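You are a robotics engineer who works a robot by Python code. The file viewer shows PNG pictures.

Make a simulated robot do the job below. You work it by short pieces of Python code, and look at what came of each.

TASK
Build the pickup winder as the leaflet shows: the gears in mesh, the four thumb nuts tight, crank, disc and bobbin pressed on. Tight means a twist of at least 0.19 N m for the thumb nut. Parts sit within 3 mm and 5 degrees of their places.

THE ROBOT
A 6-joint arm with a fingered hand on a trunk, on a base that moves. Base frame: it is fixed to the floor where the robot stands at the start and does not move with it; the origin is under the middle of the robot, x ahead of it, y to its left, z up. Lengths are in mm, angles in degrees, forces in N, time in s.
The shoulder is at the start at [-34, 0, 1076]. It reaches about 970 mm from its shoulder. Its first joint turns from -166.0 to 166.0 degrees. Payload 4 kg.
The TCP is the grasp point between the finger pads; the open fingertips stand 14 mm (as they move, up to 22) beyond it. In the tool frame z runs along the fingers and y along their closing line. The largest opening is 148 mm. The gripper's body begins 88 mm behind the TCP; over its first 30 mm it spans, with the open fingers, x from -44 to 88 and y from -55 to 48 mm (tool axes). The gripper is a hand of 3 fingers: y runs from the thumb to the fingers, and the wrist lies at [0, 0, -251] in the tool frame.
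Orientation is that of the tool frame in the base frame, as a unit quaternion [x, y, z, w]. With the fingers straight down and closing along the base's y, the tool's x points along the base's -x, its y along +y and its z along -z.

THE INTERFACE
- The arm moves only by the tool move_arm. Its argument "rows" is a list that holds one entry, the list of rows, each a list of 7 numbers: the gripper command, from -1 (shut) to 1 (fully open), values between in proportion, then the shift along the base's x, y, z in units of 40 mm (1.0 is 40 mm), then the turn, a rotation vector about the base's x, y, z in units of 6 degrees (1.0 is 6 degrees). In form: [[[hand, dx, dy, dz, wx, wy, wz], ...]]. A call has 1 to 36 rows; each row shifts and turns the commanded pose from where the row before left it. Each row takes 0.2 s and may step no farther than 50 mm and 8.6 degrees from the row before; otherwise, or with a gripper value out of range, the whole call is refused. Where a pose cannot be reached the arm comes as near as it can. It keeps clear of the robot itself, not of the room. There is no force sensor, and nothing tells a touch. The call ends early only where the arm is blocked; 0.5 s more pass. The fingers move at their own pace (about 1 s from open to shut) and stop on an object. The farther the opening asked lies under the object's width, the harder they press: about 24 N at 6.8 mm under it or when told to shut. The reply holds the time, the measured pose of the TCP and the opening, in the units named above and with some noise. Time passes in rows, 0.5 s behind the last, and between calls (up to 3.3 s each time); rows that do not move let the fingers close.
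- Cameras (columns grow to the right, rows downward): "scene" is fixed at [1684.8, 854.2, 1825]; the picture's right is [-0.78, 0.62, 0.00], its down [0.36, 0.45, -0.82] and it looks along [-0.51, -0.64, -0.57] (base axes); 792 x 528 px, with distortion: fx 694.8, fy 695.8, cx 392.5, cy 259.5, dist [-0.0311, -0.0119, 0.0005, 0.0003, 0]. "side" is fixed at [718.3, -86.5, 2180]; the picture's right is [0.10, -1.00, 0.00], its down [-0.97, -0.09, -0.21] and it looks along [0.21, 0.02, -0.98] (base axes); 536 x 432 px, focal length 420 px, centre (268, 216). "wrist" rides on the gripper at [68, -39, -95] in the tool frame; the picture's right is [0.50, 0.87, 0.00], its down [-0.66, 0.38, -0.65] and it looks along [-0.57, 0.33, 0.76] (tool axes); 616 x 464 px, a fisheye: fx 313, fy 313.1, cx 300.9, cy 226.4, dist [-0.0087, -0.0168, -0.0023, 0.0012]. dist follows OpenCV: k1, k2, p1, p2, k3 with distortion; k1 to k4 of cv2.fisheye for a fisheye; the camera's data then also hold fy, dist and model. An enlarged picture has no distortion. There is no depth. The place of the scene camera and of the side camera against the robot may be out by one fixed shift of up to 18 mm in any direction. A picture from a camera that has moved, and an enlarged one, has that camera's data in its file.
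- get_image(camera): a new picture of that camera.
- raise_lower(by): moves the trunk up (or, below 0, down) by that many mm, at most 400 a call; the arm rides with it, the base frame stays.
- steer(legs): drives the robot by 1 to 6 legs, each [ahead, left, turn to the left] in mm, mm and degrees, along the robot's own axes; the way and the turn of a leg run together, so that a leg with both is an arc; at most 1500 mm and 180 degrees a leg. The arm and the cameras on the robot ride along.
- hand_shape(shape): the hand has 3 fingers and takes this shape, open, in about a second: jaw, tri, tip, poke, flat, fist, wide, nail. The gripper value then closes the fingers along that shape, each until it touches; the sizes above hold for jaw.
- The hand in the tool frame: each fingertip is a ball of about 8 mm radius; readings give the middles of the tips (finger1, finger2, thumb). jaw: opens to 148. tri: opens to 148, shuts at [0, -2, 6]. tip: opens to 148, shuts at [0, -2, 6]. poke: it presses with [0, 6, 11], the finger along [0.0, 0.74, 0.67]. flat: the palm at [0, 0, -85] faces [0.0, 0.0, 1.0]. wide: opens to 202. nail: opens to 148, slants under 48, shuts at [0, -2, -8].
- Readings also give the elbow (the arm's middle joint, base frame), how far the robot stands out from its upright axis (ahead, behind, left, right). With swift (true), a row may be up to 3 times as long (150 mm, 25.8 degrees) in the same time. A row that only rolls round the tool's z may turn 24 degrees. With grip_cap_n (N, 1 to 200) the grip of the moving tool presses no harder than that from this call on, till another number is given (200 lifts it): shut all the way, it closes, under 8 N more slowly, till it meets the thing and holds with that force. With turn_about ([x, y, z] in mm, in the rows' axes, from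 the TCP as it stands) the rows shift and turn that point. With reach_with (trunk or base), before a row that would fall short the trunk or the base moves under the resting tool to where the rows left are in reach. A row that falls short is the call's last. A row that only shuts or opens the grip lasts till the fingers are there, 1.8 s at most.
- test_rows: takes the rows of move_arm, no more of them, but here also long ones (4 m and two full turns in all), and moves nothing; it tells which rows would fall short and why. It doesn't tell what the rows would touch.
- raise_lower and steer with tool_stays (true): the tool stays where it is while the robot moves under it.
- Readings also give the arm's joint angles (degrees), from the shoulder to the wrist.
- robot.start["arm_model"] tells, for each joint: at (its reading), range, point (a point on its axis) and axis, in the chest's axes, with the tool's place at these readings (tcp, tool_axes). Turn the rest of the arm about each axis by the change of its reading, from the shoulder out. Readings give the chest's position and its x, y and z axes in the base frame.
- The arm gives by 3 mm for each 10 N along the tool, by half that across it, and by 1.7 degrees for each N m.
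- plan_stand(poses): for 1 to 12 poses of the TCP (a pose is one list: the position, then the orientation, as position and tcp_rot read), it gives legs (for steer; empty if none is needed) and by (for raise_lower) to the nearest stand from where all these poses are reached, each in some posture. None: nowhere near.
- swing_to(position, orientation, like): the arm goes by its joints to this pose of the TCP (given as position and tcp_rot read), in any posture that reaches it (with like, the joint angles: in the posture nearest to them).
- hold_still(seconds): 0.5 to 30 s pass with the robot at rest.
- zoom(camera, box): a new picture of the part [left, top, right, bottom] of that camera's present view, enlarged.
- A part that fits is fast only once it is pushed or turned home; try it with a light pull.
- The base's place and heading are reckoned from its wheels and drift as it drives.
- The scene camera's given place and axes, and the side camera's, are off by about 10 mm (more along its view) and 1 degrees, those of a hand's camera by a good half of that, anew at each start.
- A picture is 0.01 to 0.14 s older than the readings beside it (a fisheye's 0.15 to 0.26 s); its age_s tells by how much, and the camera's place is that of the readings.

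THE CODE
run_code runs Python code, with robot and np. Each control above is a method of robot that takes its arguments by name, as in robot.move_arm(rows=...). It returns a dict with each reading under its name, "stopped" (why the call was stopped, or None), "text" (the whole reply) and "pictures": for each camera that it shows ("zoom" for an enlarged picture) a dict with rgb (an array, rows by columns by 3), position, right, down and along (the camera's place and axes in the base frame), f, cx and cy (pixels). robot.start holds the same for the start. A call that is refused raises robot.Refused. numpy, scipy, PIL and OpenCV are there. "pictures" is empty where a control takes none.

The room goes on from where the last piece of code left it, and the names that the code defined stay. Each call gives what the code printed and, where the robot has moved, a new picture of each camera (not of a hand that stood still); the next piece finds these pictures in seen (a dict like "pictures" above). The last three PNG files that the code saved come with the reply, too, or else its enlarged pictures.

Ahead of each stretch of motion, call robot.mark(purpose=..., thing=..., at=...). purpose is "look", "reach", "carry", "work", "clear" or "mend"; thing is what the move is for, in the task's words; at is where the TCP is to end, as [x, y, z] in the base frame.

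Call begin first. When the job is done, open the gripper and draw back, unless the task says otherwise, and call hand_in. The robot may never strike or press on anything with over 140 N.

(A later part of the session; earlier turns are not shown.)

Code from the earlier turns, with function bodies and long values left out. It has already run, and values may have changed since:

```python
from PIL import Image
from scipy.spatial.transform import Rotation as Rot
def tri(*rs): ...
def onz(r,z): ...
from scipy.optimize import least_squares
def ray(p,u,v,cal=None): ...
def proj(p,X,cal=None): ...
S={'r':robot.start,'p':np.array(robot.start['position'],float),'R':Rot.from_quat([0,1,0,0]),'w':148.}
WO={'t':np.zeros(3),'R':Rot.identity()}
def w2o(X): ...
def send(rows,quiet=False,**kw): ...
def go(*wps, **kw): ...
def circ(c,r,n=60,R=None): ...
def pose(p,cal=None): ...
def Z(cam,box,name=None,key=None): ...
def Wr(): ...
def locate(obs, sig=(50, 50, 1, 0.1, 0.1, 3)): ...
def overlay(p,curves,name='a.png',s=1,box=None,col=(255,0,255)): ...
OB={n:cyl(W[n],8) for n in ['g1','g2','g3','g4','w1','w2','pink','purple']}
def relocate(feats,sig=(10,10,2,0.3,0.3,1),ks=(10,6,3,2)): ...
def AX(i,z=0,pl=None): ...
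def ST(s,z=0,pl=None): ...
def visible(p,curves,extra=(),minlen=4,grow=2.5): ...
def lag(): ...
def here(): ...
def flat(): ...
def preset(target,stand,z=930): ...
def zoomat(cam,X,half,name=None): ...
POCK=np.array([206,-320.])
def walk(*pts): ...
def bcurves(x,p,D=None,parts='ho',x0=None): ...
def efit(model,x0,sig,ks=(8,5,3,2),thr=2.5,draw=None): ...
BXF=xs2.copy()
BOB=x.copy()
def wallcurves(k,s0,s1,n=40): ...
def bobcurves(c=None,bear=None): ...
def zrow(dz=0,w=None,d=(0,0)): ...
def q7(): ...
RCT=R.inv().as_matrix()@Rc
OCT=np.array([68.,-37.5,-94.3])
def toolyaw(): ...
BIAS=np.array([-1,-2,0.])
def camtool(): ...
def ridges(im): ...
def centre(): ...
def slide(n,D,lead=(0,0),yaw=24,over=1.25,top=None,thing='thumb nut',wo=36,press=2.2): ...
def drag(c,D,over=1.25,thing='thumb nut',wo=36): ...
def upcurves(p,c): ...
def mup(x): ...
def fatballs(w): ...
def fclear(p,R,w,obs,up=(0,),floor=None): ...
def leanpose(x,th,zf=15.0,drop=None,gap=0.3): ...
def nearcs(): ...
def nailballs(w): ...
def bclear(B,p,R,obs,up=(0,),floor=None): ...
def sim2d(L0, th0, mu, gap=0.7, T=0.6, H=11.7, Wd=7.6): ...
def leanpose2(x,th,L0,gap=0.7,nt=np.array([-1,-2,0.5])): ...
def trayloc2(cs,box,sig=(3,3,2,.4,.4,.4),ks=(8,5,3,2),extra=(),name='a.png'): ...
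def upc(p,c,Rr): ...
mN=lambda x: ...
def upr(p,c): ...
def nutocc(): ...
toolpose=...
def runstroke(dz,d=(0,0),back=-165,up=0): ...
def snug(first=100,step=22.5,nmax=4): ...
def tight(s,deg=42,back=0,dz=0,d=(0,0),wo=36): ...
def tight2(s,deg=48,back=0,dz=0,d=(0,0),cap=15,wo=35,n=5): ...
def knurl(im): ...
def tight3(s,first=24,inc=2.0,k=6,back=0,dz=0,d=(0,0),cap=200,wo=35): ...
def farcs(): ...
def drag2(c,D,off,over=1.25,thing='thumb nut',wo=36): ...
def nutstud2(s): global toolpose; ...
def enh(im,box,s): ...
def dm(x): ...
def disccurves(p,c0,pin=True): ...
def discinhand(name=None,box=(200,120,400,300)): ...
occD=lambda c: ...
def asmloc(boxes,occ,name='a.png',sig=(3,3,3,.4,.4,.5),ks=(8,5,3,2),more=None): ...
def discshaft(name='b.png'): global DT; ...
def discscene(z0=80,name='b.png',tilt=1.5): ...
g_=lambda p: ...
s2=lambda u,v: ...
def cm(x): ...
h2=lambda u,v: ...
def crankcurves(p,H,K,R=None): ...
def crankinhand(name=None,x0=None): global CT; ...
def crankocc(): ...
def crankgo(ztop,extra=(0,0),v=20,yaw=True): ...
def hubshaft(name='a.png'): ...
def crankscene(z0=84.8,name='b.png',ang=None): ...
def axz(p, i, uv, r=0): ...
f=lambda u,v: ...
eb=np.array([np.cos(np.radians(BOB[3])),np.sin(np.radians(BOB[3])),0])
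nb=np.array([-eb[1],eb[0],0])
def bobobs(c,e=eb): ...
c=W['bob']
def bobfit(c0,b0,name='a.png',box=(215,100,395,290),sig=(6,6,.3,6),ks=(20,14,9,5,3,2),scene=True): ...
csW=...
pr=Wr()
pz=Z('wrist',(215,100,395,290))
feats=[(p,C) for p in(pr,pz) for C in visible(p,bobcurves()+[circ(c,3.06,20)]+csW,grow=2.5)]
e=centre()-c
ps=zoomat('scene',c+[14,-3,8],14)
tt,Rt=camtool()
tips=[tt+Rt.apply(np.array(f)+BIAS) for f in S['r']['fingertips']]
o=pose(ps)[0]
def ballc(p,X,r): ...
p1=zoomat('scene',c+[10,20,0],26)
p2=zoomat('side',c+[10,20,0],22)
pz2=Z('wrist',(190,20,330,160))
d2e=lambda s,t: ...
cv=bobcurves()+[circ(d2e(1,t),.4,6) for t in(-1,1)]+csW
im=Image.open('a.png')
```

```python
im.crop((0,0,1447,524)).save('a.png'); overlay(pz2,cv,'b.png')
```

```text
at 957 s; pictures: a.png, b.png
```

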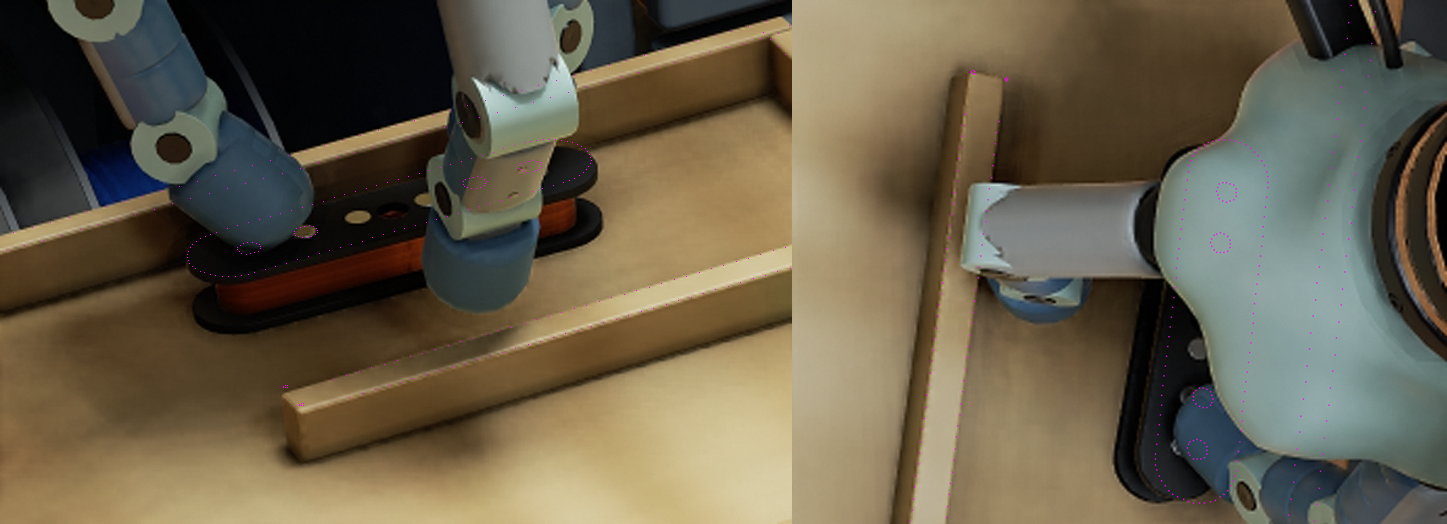

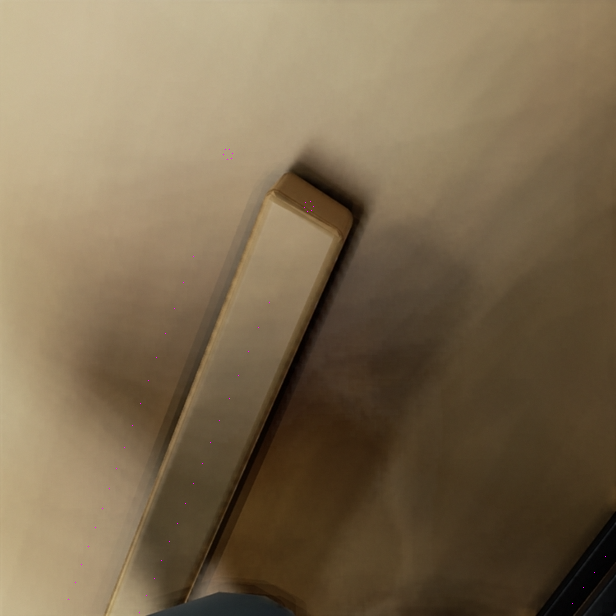

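```python
def bobfix(c0,b0,ps,sig=(4,4,.1,4),ks=(14,9,5,3,2),grow=2):
    R0=Rot.from_euler('z',b0,degrees=True); e=R0.apply([1,0,0]); t,R=toolpose(); ex=[[*(t+R.apply([0,0,z])),50] for z in(-100,-130,-170)]+[[*(t+R.apply([68,-39,z])),25] for z in(-95,-120)]
    L=[(p,R0.inv().apply(C-c0)) for p in ps for C in visible(p,bobcurves(c0,b0)+[circ(c0,3.06,20)]+[circ(c0+e*k*7.2,BOB[8],16) for k in(-1,1)],ex,grow=grow)]
    def m(x): Rr=Rot.from_euler('z',x[3],degrees=True); return [(p,x[:3]+Rr.apply(Q)) for p,Q in L]
    x,q=efit(m,[*c0,b0],sig,ks=ks,thr=1.5); print('bobbin',x.round(2),q); return x,m(x)
xb,cvs=bobfix(c+2.8*nb,BOB[3]-2,[p1,p2]); print('moved',(xb[:3]-c)@eb,(xb[:3]-c)@nb)
Image.fromarray(np.hstack([np.array(overlay(p1,[C for p,C in cvs if p is p1],None))[:524],np.array(overlay(p2,[C for p,C in cvs if p is p2],None).resize((655,528)))[:524]])).save('a.png')
D2a,e1=tri(ray(p1,289,394),ray(p2,*s2(1002,77))); D2b,e2=tri(ray(p1,297,406),ray(p2,*s2(969,73))); print(D2a,D2b,e1,e2)
c2=xb[:3].copy(); e2b=Rot.from_euler('z',xb[3],degrees=True).apply([1,0,0])
locate([(pz,c2,(347,313+46)),(pz,c2-1.5*BOB[7]*e2b,(281,393+46)),(pz2,D2a,(340,238)),(pz2,D2b,(270,195))],sig=(5,5,5,.3,.3,.5))
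def topedge(k,side,z,hw,s0,s1,n=40): o_=OB[k]; u=o_[2]; v=np.array([-u[1],u[0]]); return np.c_[o_[1]+np.linspace(s0,s1,n)[:,None]*u+side*hw*v,np.full(n,z)]
csW=wallcurves('wR',-OB['wR'][3]+3,OB['wR'][3]-3,90)+wallcurves('wN',-OB['wN'][3]+3,OB['wN'][3]-3,110)
feats=[(p,C) for p in(pr,pz) for C in visible(p,bobcurves(c2,xb[3])+[circ(c2,3.06,20)]+csW,grow=2.5)]
relocate(feats,sig=(1,1,1,.2,.2,.3),ks=(4,3,2))
Image.fromarray(np.hstack([np.array(overlay(pr,[C for p,C in feats if p is pr]+[D2a,D2b],None,2))[:616],np.array(overlay(pz,[C for p,C in feats if p is pz],None))[:616]])).save('b.png')
e=centre()-c2; print('along,across,up',e@eb,e@nb,e[2])
```

```text
bobbin [ 896.62 -716.25  819.33   -5.97] inl 62/165 med 0.63
moved 0.13817427646867106 3.3747668119051317
[ 945.38 -672.58  818.49] [ 946.29 -665.79  819.05] [0.4251190145078083, 0.42511901450772854] [0.6722554757467162, 0.6722554757467571]
corr [ 1.96  4.17  1.59 -0.05 -0.04 -0.15] res [[-2.2, 1.4], [3.2, -0.8], [-0.5, 0.5], [0.5, -0.7]]
reloc [-0.44 -0.21 -0.42 -0.39 -0.08  0.71] inl 176/362 med 0.44 | WO rot [-0.53  0.75 -0.24] tcp world [ 896.78 -707.84  832.49] odom [901.6, -686.9, 835.2]
along,across,up -2.257808733839391 9.98706178683729 11.921804645238353
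at 957 s; pictures: a.png, b.png
```

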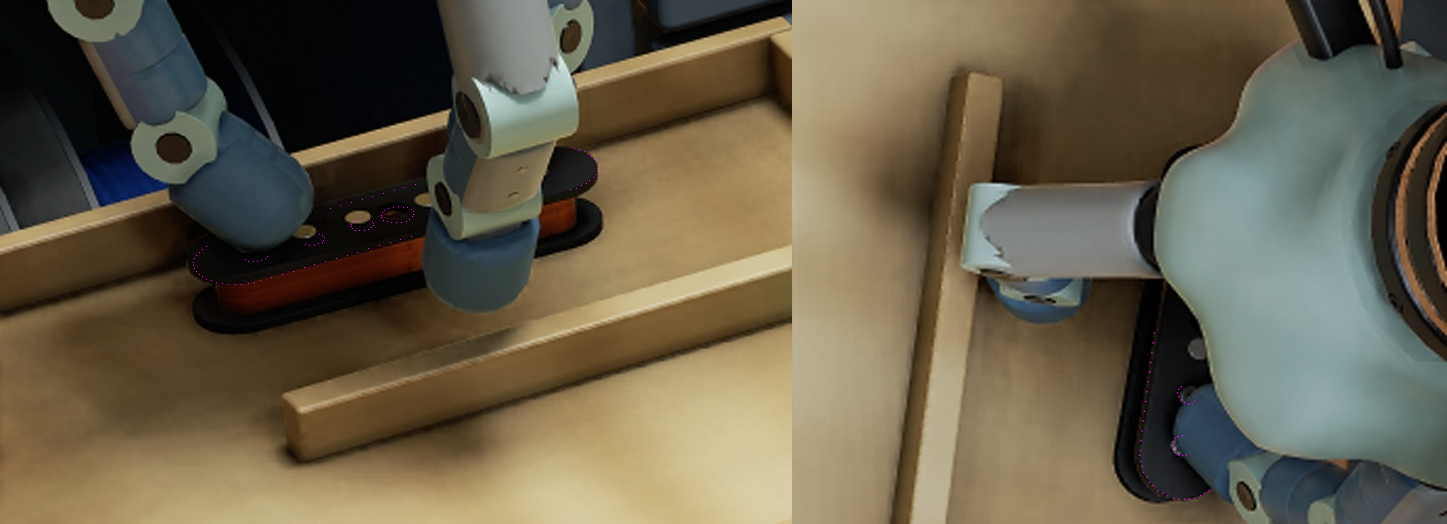

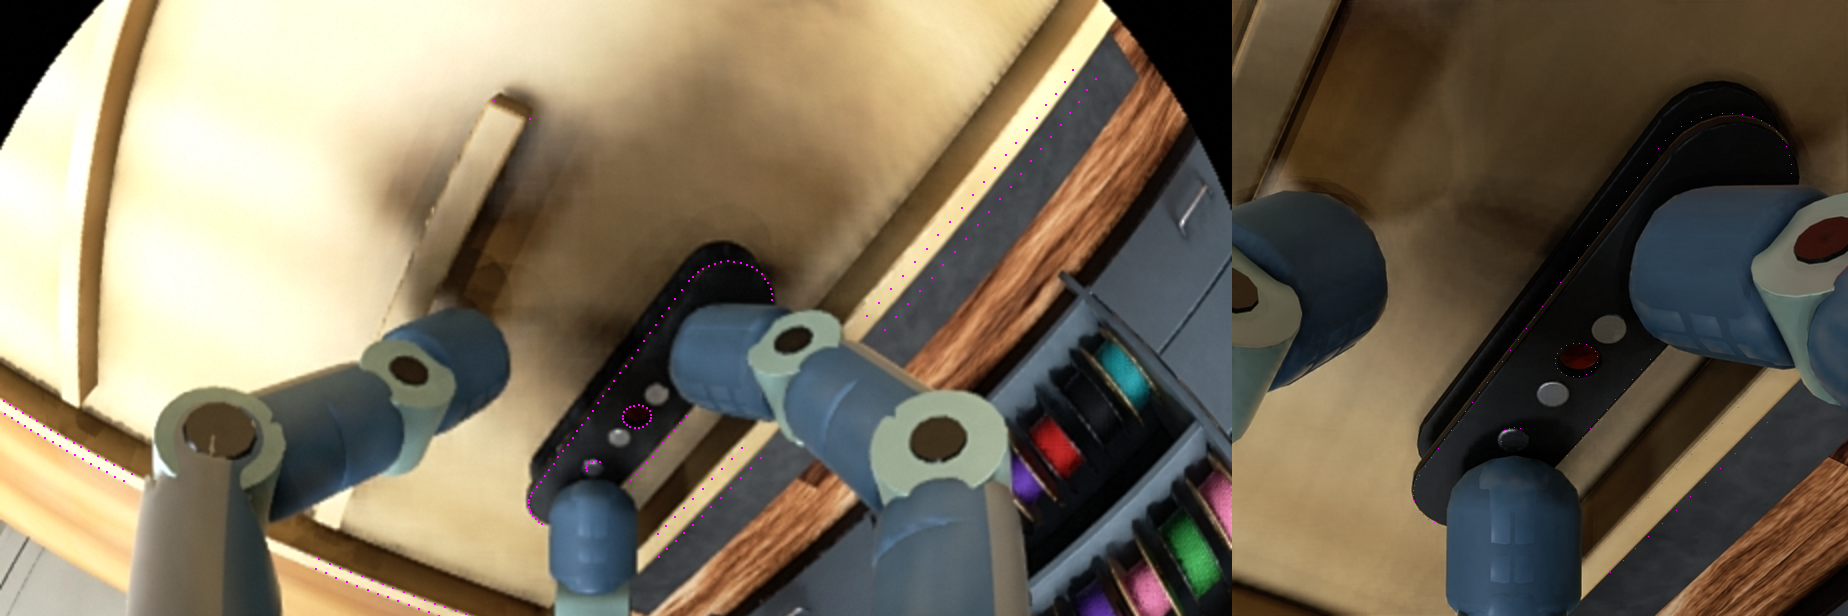

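```python
flat(); WO['R']=Rot.from_euler('z',-1.2,degrees=True); WO['t']=np.array([897.5,-708.3,832.8])-WO['R'].apply(S['r']['position'])
robot.mark(purpose='mend',thing='bobbin',at=[float(v) for v in w2o(c+[0,0,8])])
go(dict(d=-1.5*nb+[0,0,2.0],n=1),dict(d=-10.5*nb+1.0*eb,n=2),dict(d=-1.3*nb+[0,0,-5.6],n=2),dict(n=3)); print(lag())
p1=zoomat('scene',c+[10,-3,4],16); pz=Z('wrist',(215,100,395,290)); Image.fromarray(np.hstack([p1['rgb'][:524],np.clip(255*(pz['rgb']/220.)**.6,0,255).astype(np.uint8)[46:570]])).save('a.png')
```

```text
t 958.7 pos [901.4, -701.0, 833.7] cmd [ 900.78 -700.32  830.88] rot err [-0.94 -0.42 -0.  ] yaw 175.19 w 37.2 stopped None
  tips [[22.5, 12.9, 6.0], [-22.7, 14.3, 6.0], [-0.3, -25.4, 6.0]] q [105.1, 65.6, 0.0, 54.8, 9.4, 62.1, 97.7] base [214.0, -751.0, 112.5]
[ 0.62 -0.68  2.82]
at 959 s; pictures: scene, wrist, side, a.png
```

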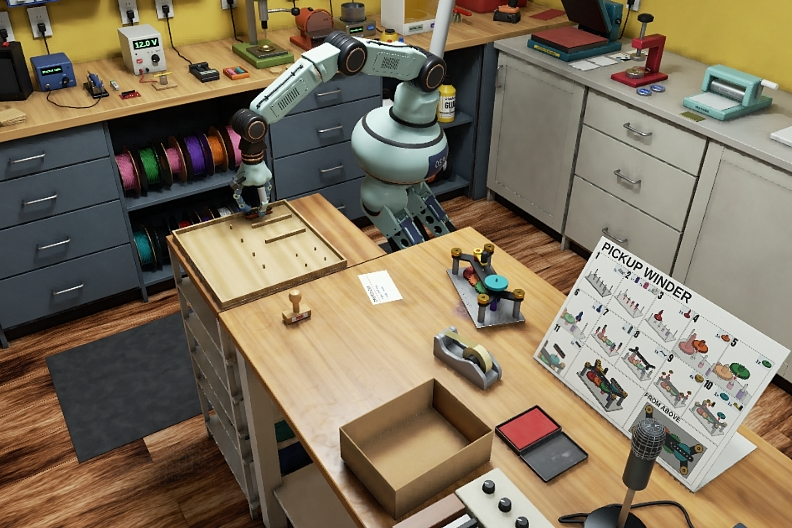

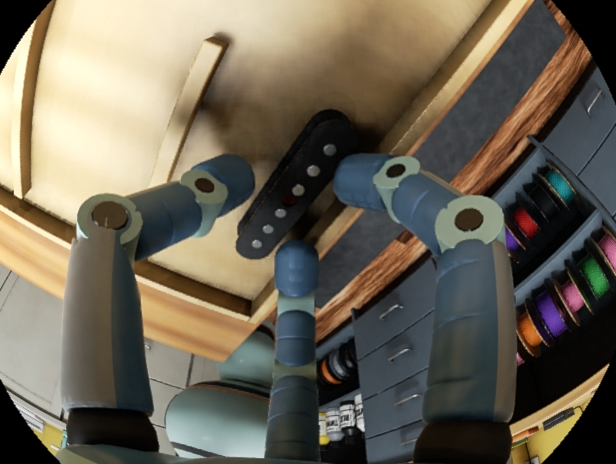

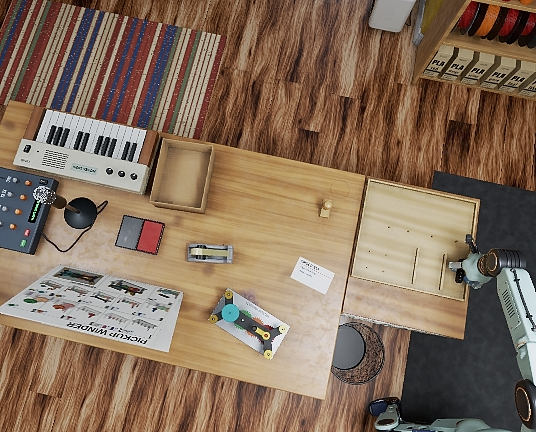

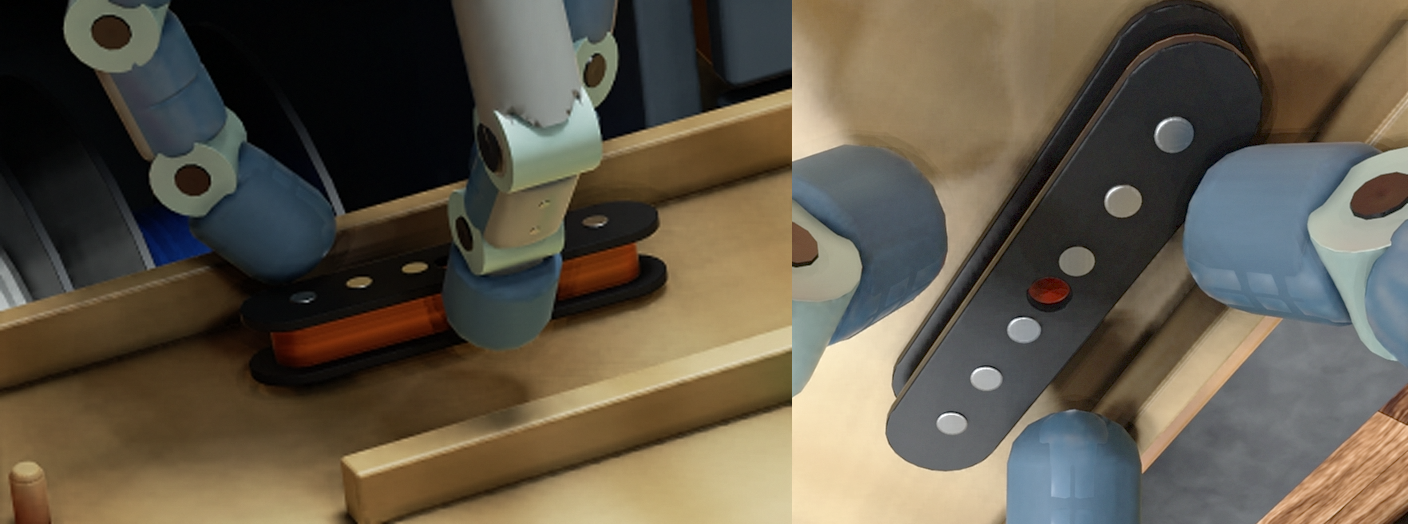

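```python
robot.mark(purpose='work',thing='bobbin',at=[float(v) for v in w2o(c+11*nb+[0,0,9])])
go(dict(d=12.0*nb,n=4),dict(n=3)); print(lag())
p1=zoomat('scene',c+[10,10,4],18); pz=Z('wrist',(215,100,395,290)); Image.fromarray(np.hstack([p1['rgb'][:524],np.clip(255*(pz['rgb']/220.)**.6,0,255).astype(np.uint8)[46:570]])).save('a.png')
```

```text
t 960.5 pos [901.6, -688.3, 830.1] cmd [ 901.78 -688.36  830.88] rot err [-0.81 -0.2   0.11] yaw 175.30 w 36.5 stopped None
  tips [[23.6, 13.1, 5.6], [-22.7, 14.3, 6.0], [-0.3, -25.4, 6.0]] q [104.0, 66.3, 0.0, 53.5, 9.5, 62.8, 98.8] base [214.0, -751.0, 112.6]
[-0.18  0.06 -0.78]
at 961 s; pictures: scene, wrist, side, a.png
```

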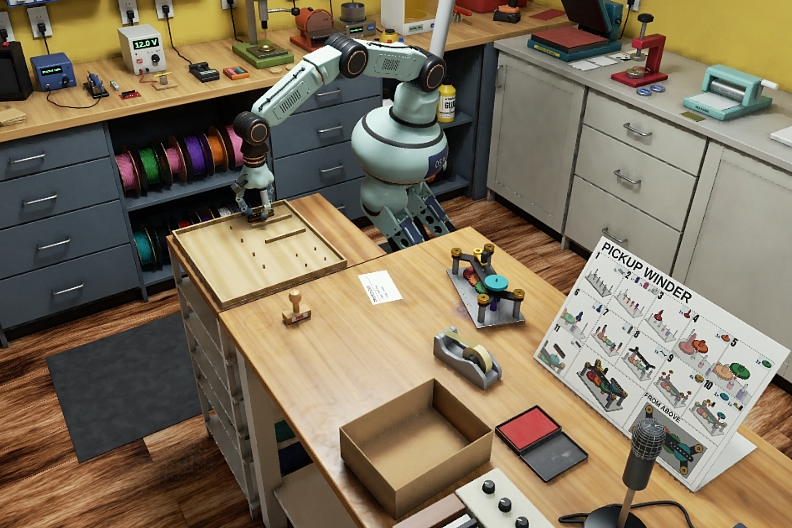

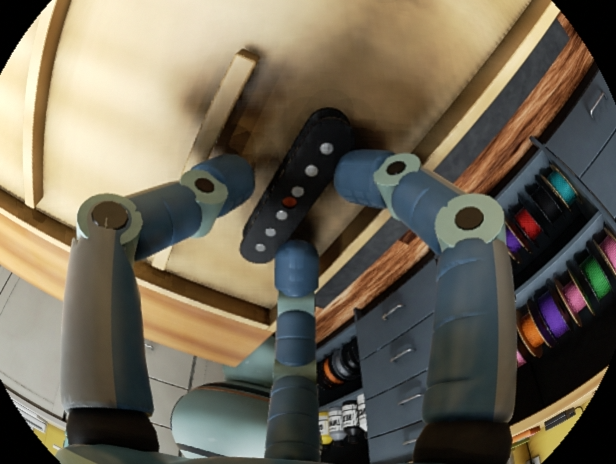

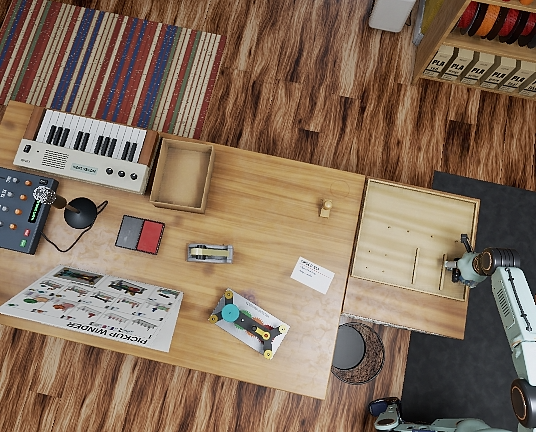

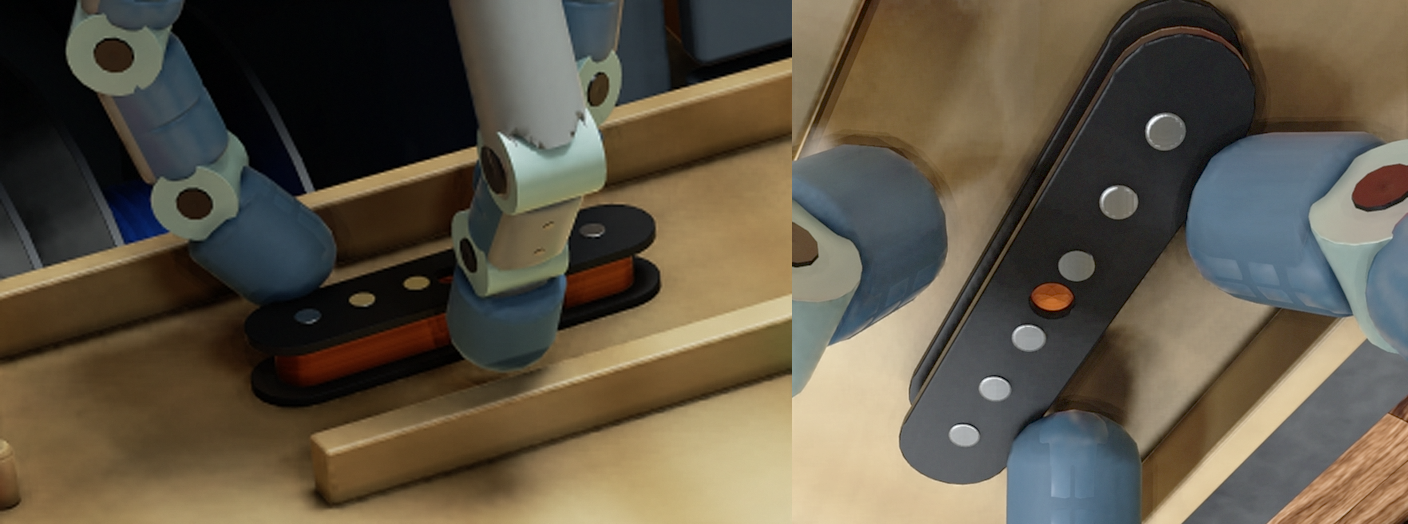

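```python
def bobcv(c0,R0): 
    e=R0.apply([1,0,0]); L=bobcurves(np.zeros(3),0)+[circ(np.zeros(3),3.06,20)]+[circ(np.array([k*PP,0,0]),BOB[8],16) for k in(-1,1)]
    return [c0+R0.apply(Q) for Q in L]
PP=7.0
def bobinhand(name='a.png',pts=None,box=(215,95,395,290),tilt=.3):
    global BT
    p=Z('wrist',box); o,Rc=pose(p); Rt=Rot.from_matrix(Rc@RCT.T); tt=o-Rt.apply(OCT); c0=tt+Rt.apply(BT[0]); R0=Rt*BT[1]
    if pts is not None:
        q_,obs=pts
        f=lambda x:np.concatenate([proj(q_,x[:3]+(R0*Rot.from_euler('z',x[3],degrees=True)).apply([s,0,0]))-uv for s,uv in obs]+[(x[2:3]-c0[2])/3])
        x=least_squares(f,[*c0,0]).x; c0=x[:3]; R0=R0*Rot.from_euler('z',x[3],degrees=True)
    L=[R0.inv().apply(C-c0) for C in visible(p,bobcv(c0,R0),grow=1)]
    def m(x): Rr=R0*Rot.from_rotvec(np.radians(x[3:])); return [(p,x[:3]+Rr.apply(Q)) for Q in L]
    x,q=efit(m,[*c0,0,0,0],[3,3,3,tilt,tilt,4],ks=(10,6,3,2) if pts else (18,10,6,3,2),thr=1.2); R1=R0*Rot.from_rotvec(np.radians(x[3:]))
    if name: g=dict(p); g['rgb']=np.clip(255*(p['rgb']/220.)**.6,0,255).astype(np.uint8); overlay(g,[C for _,C in m(x)],name)
    BT=(Rt.inv().apply(x[:3]-tt),Rt.inv()*R1); print('bobbin in tool',BT[0].round(2),'world',x[:3].round(1),R1.as_euler('ZYX',degrees=True).round(1),q); return x[:3],R1
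tt,Rt=camtool(); BT=(np.array([-1,-4,9.]),Rt.inv()*Rot.from_euler('z',-6,degrees=True))
cB,RB=bobinhand('b.png',(pz,[(2.5*BOB[7],(1165-792,132+46)),(0,(1052-792,299+46)),(-2.5*BOB[7],(964-792,435+46))]))
p2=zoomat('side',c+[10,20,0],22)
X0=onz(ray(p1,308,316),819.5); X1=onz(ray(p1,592,230),819.5); cs_=(X0+X1)/2; bs=np.degrees(np.arctan2(*(X0-X1)[[1,0]])); print('scene',cs_,bs,np.linalg.norm(X0-X1),(cs_-c)@eb,(cs_-c)@nb)
```

```text
bobbin in tool [-0.98 -4.65  9.17] world [ 895.7 -706.   817.9] [-5.4 -0.2 -0. ] inl 136/212 med 0.52
scene [ 897.27 -706.49  819.5 ] -5.004876305313097 57.855294126284974 -0.2395367742746128 13.14406178862572
at 961 s; pictures: b.png
```

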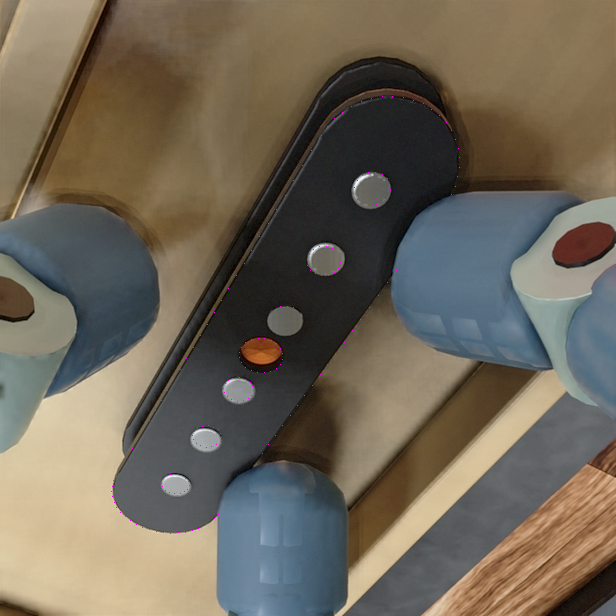

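```python
robot.mark(purpose='reach',thing='bobbin',at=[float(v) for v in S['p']+[0,-3,-7]])
go(dict(d=-3.3*nb+[0,0,-.5],n=1),dict(d=[0,0,-7.0],n=3),dict(n=3)); print(lag())
BT=(BT[0]+[0,-3.2,-7.3],BT[1]); cB,RB=bobinhand('b.png')
p1=zoomat('scene',c+[10,10,4],18,'a.png')
```

```text
t 962.0 pos [900.0, -691.5, 822.7] cmd [ 901.51 -691.65  823.38] rot err [-0.81 -0.2   0.11] yaw 175.30 w 36.5 stopped None
  tips [[23.6, 13.1, 5.6], [-22.7, 14.3, 6.0], [-0.3, -25.4, 6.0]] q [104.1, 66.6, 0.0, 54.1, 9.6, 61.9, 98.5] base [214.0, -751.0, 112.6]
[-1.51  0.15 -0.68]
bobbin in tool [ 0.75 -7.67  0.85] world [ 897.1 -705.9  818.8] [-4.6 -0.6 -0. ] inl 103/224 med 0.73
at 962 s; pictures: scene, wrist, side, b.png, a.png
```

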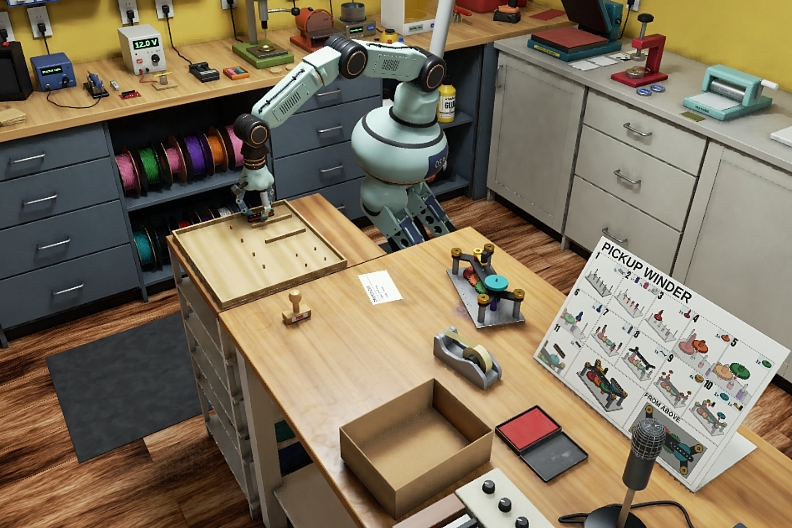

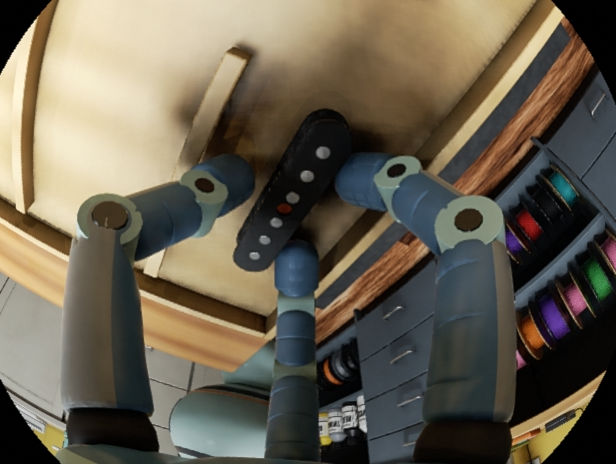

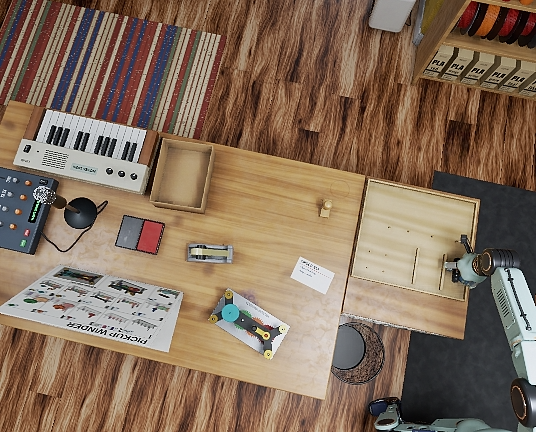

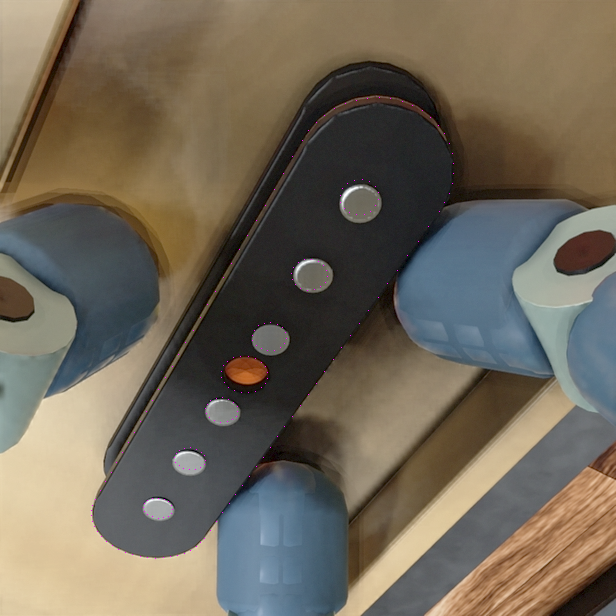

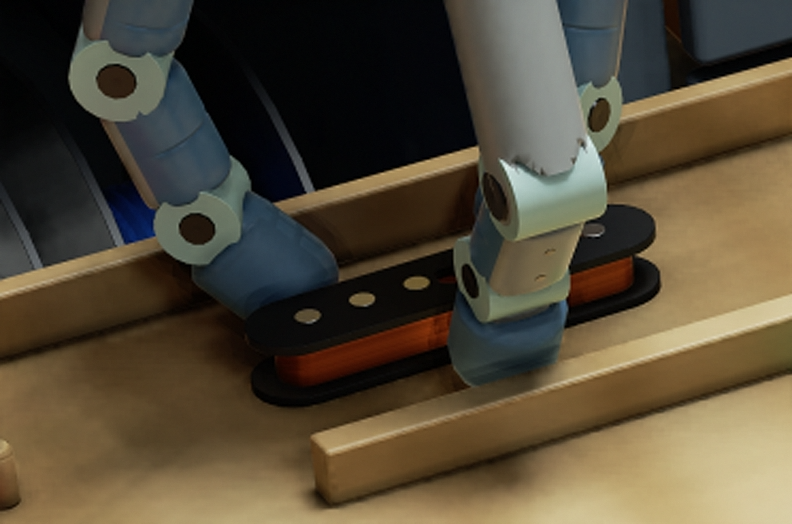

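```python
r=send(zrow(0,17),grip_cap_n=10); r=send(zrow(0)*2,quiet=True); cB,RB=bobinhand(None)
robot.mark(purpose='carry',thing='bobbin',at=[float(v) for v in w2o(AX(4,95.5))])
go(dict(d=[0,0,8],n=2),dict(d=[0,0,22],n=2),dict(n=3)); cB,RB=bobinhand('b.png',tilt=2); print(S['r']['fingertips'])
p1=zoomat('scene',c+[0,10,28],20,'a.png')
```

```text
t 962.9 pos [900.0, -691.6, 822.7] cmd [ 901.51 -691.65  823.38] rot err [-0.81 -0.2   0.11] yaw 175.30 w 23.1 stopped None
  tips [[14.9, 10.5, 4.3], [-14.7, 11.2, 4.8], [0.2, -18.6, 6.7]] q [104.1, 66.6, 0.0, 54.1, 9.6, 61.9, 98.5] base [214.0, -751.0, 112.6]
bobbin in tool [ 1.65 -7.34 -1.43] world [ 898.  -706.3  821.1] [-4.1 -0.8 -0.1] inl 111/199 med 0.59
t 965.6 pos [900.8, -691.7, 853.4] cmd [ 901.51 -691.65  853.38] rot err [-0.81 -0.2   0.11] yaw 175.30 w 22.3 stopped None
  tips [[12.5, 9.4, 3.8], [-11.6, 8.4, 4.0], [0.7, -18.5, 6.1]] q [104.7, 64.3, 0.0, 53.8, 9.3, 64.6, 98.5] base [214.0, -751.0, 112.6]
bobbin in tool [ 1.44 -8.24 -1.46] world [ 898.3 -707.5  851.1] [-4.9 -1.8 -1.1] inl 101/196 med 0.56
[[12.5, 9.4, 3.8], [-11.6, 8.4, 4.0], [0.7, -18.5, 6.1]]
at 966 s; pictures: scene, wrist, side, b.png, a.png
```

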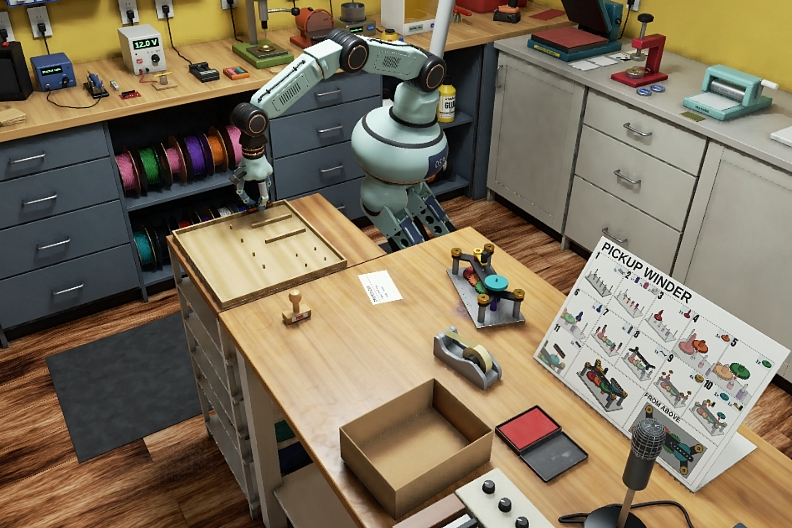

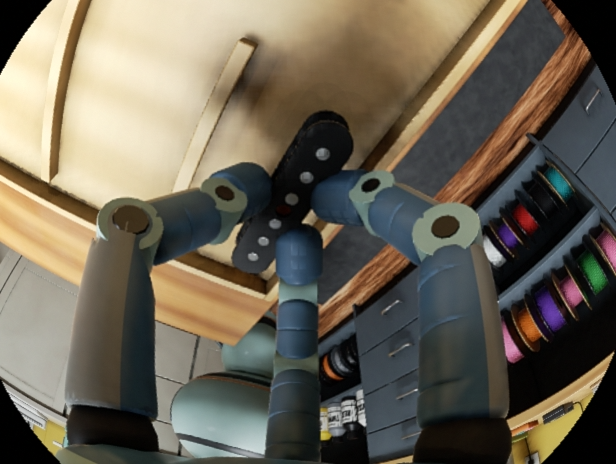

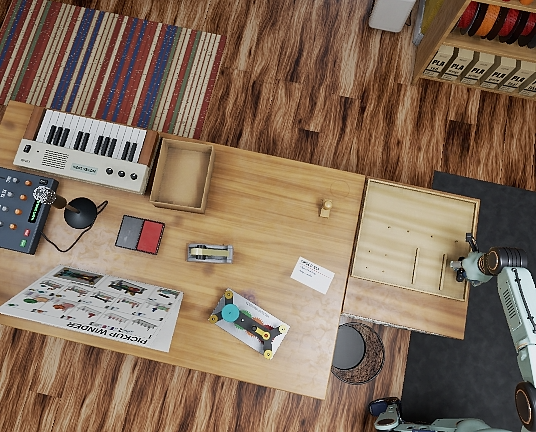

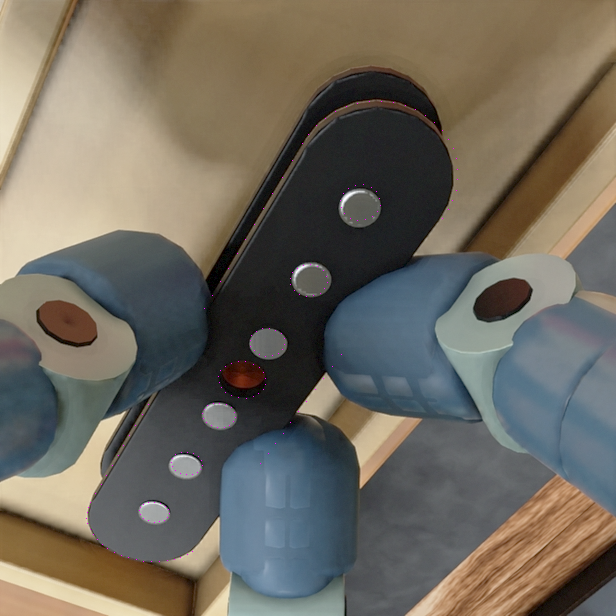

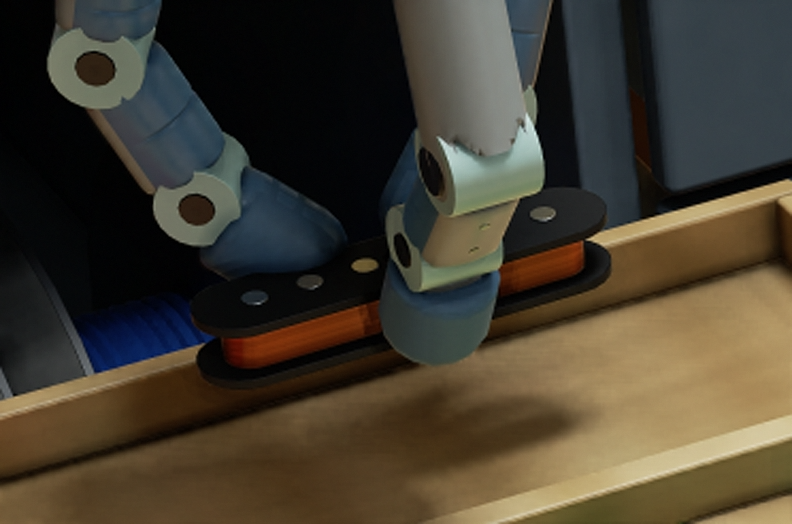

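```python
im0=Z('wrist',(215,95,395,290))['rgb']
ps_=np.array(preset(AX(4,0),POCK,955)); h=here(); print(ps_)
go(dict(p=h+(ps_-h)*[.3,.35,.75],yaw=205,v=35),dict(n=2)); print(S['r']['fingertips']); cB,RB=bobinhand(None,tilt=2)
im1=Z('wrist',(215,95,395,290))['rgb']; Image.fromarray(np.clip(255*(np.hstack([im0,im1])/220.)**.6,0,255).astype(np.uint8)).save('a.png')
```

```text
[ 691.19 -431.87  955.  ]
t 967.3 pos [836.4, -594.2, 931.3] cmd [ 837.13 -594.59  931.4 ] rot err [-0.87 -0.79  0.15] yaw -153.65 w 22.4 stopped None
  tips [[12.5, 9.4, 3.8], [-11.6, 8.4, 4.0], [0.7, -18.5, 6.1]] q [96.3, 49.0, 0.0, 67.6, 9.5, 64.3, 75.7] base [214.0, -751.0, 112.6]
[[12.5, 9.4, 3.8], [-11.6, 8.4, 4.0], [0.7, -18.5, 6.1]]
bobbin in tool [ 1.21 -8.05 -0.91] world [ 830.8 -607.6  929.2] [26.4 -1.  -0. ] inl 107/211 med 0.60
at 967 s; pictures: scene, wrist, side, a.png
```

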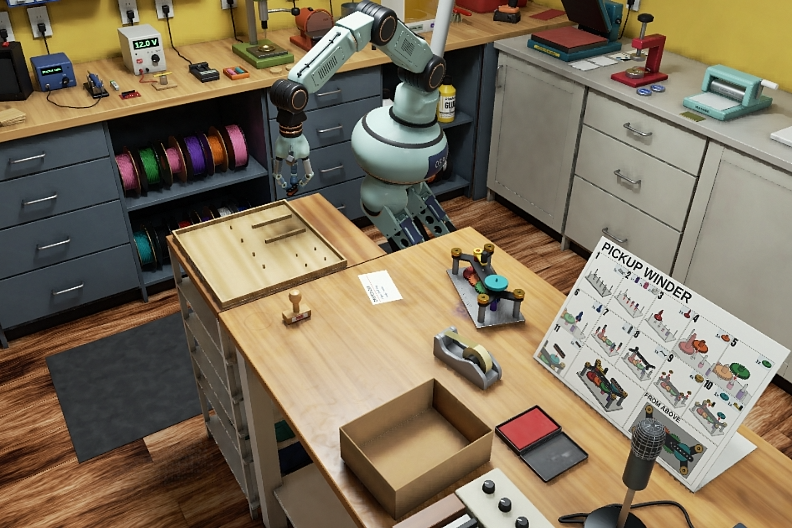

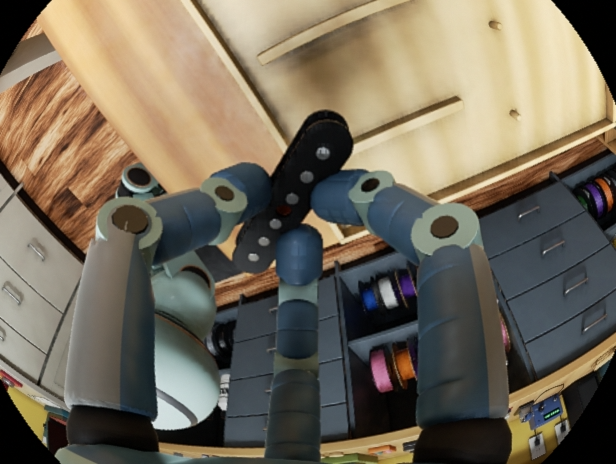

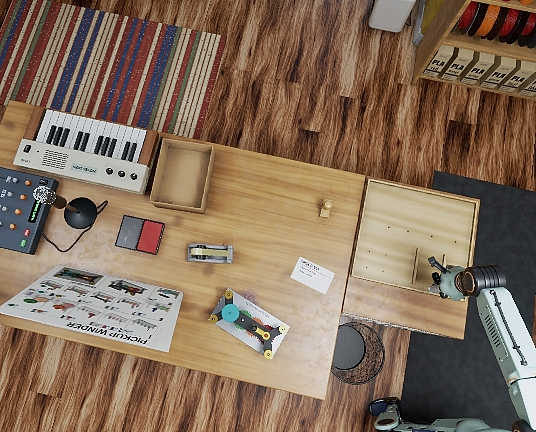

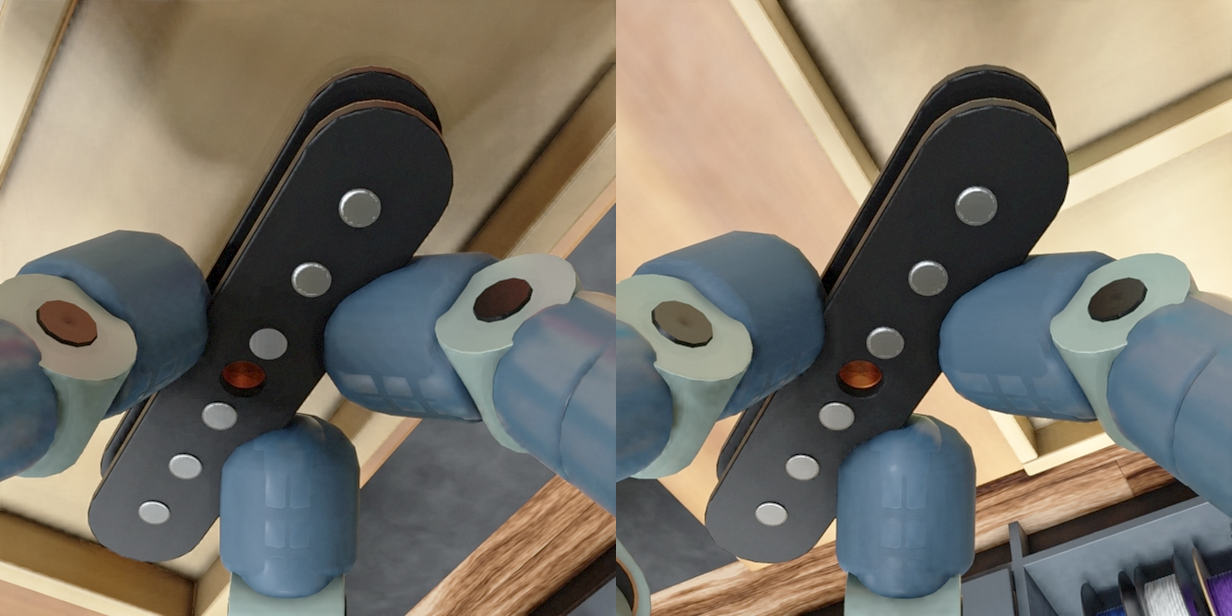

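```python
go(dict(p=ps_+[0,-8,0],yaw=243,v=40),quiet=True)
r=walk((110,-560),POCK); print(here(),toolyaw(),q7(),r['fingertips'])
pr=Wr(); overlay(pr,bcurves(BXF,pr,parts='o')+[circ(ST(k,68.3),13,30) for k in 'ABCD']+[circ(AX(4,81.4),27,60)],'a.png',2); cB,RB=bobinhand('b.png',tilt=2)
```

```text
t 972.9 pos [679.2, 14.5, 958.4] cmd [679.2  14.5 958.4] rot err [0. 0. 0.] yaw -116.24 w 22.4 stopped None
  tips [[12.5, 9.4, 3.8], [-11.6, 8.4, 4.0], [0.7, -18.5, 6.1]] q [76.4, 35.7, 0.0, 81.4, 10.0, 60.3, 57.2] base [208.8, -310.8, 112.0]
  chest [229.4, -370.5, 1081.3] out [260.0, 301.0, 358.0, 622.0]
base (array([ 212.73, -317.77]), np.float64(110.8))
[689.84  -2.4  956.  ] -117.44341181139492 57.2 [[12.5, 9.4, 3.8], [-11.6, 8.4, 4.0], [0.7, -18.5, 6.1]]
bobbin in tool [-0.23 -7.2   1.08] world [682.4  -0.2 952.6] [63.1  0.4  1.6] inl 134/199 med 0.52
at 973 s; pictures: scene, wrist, side, a.png, b.png
```

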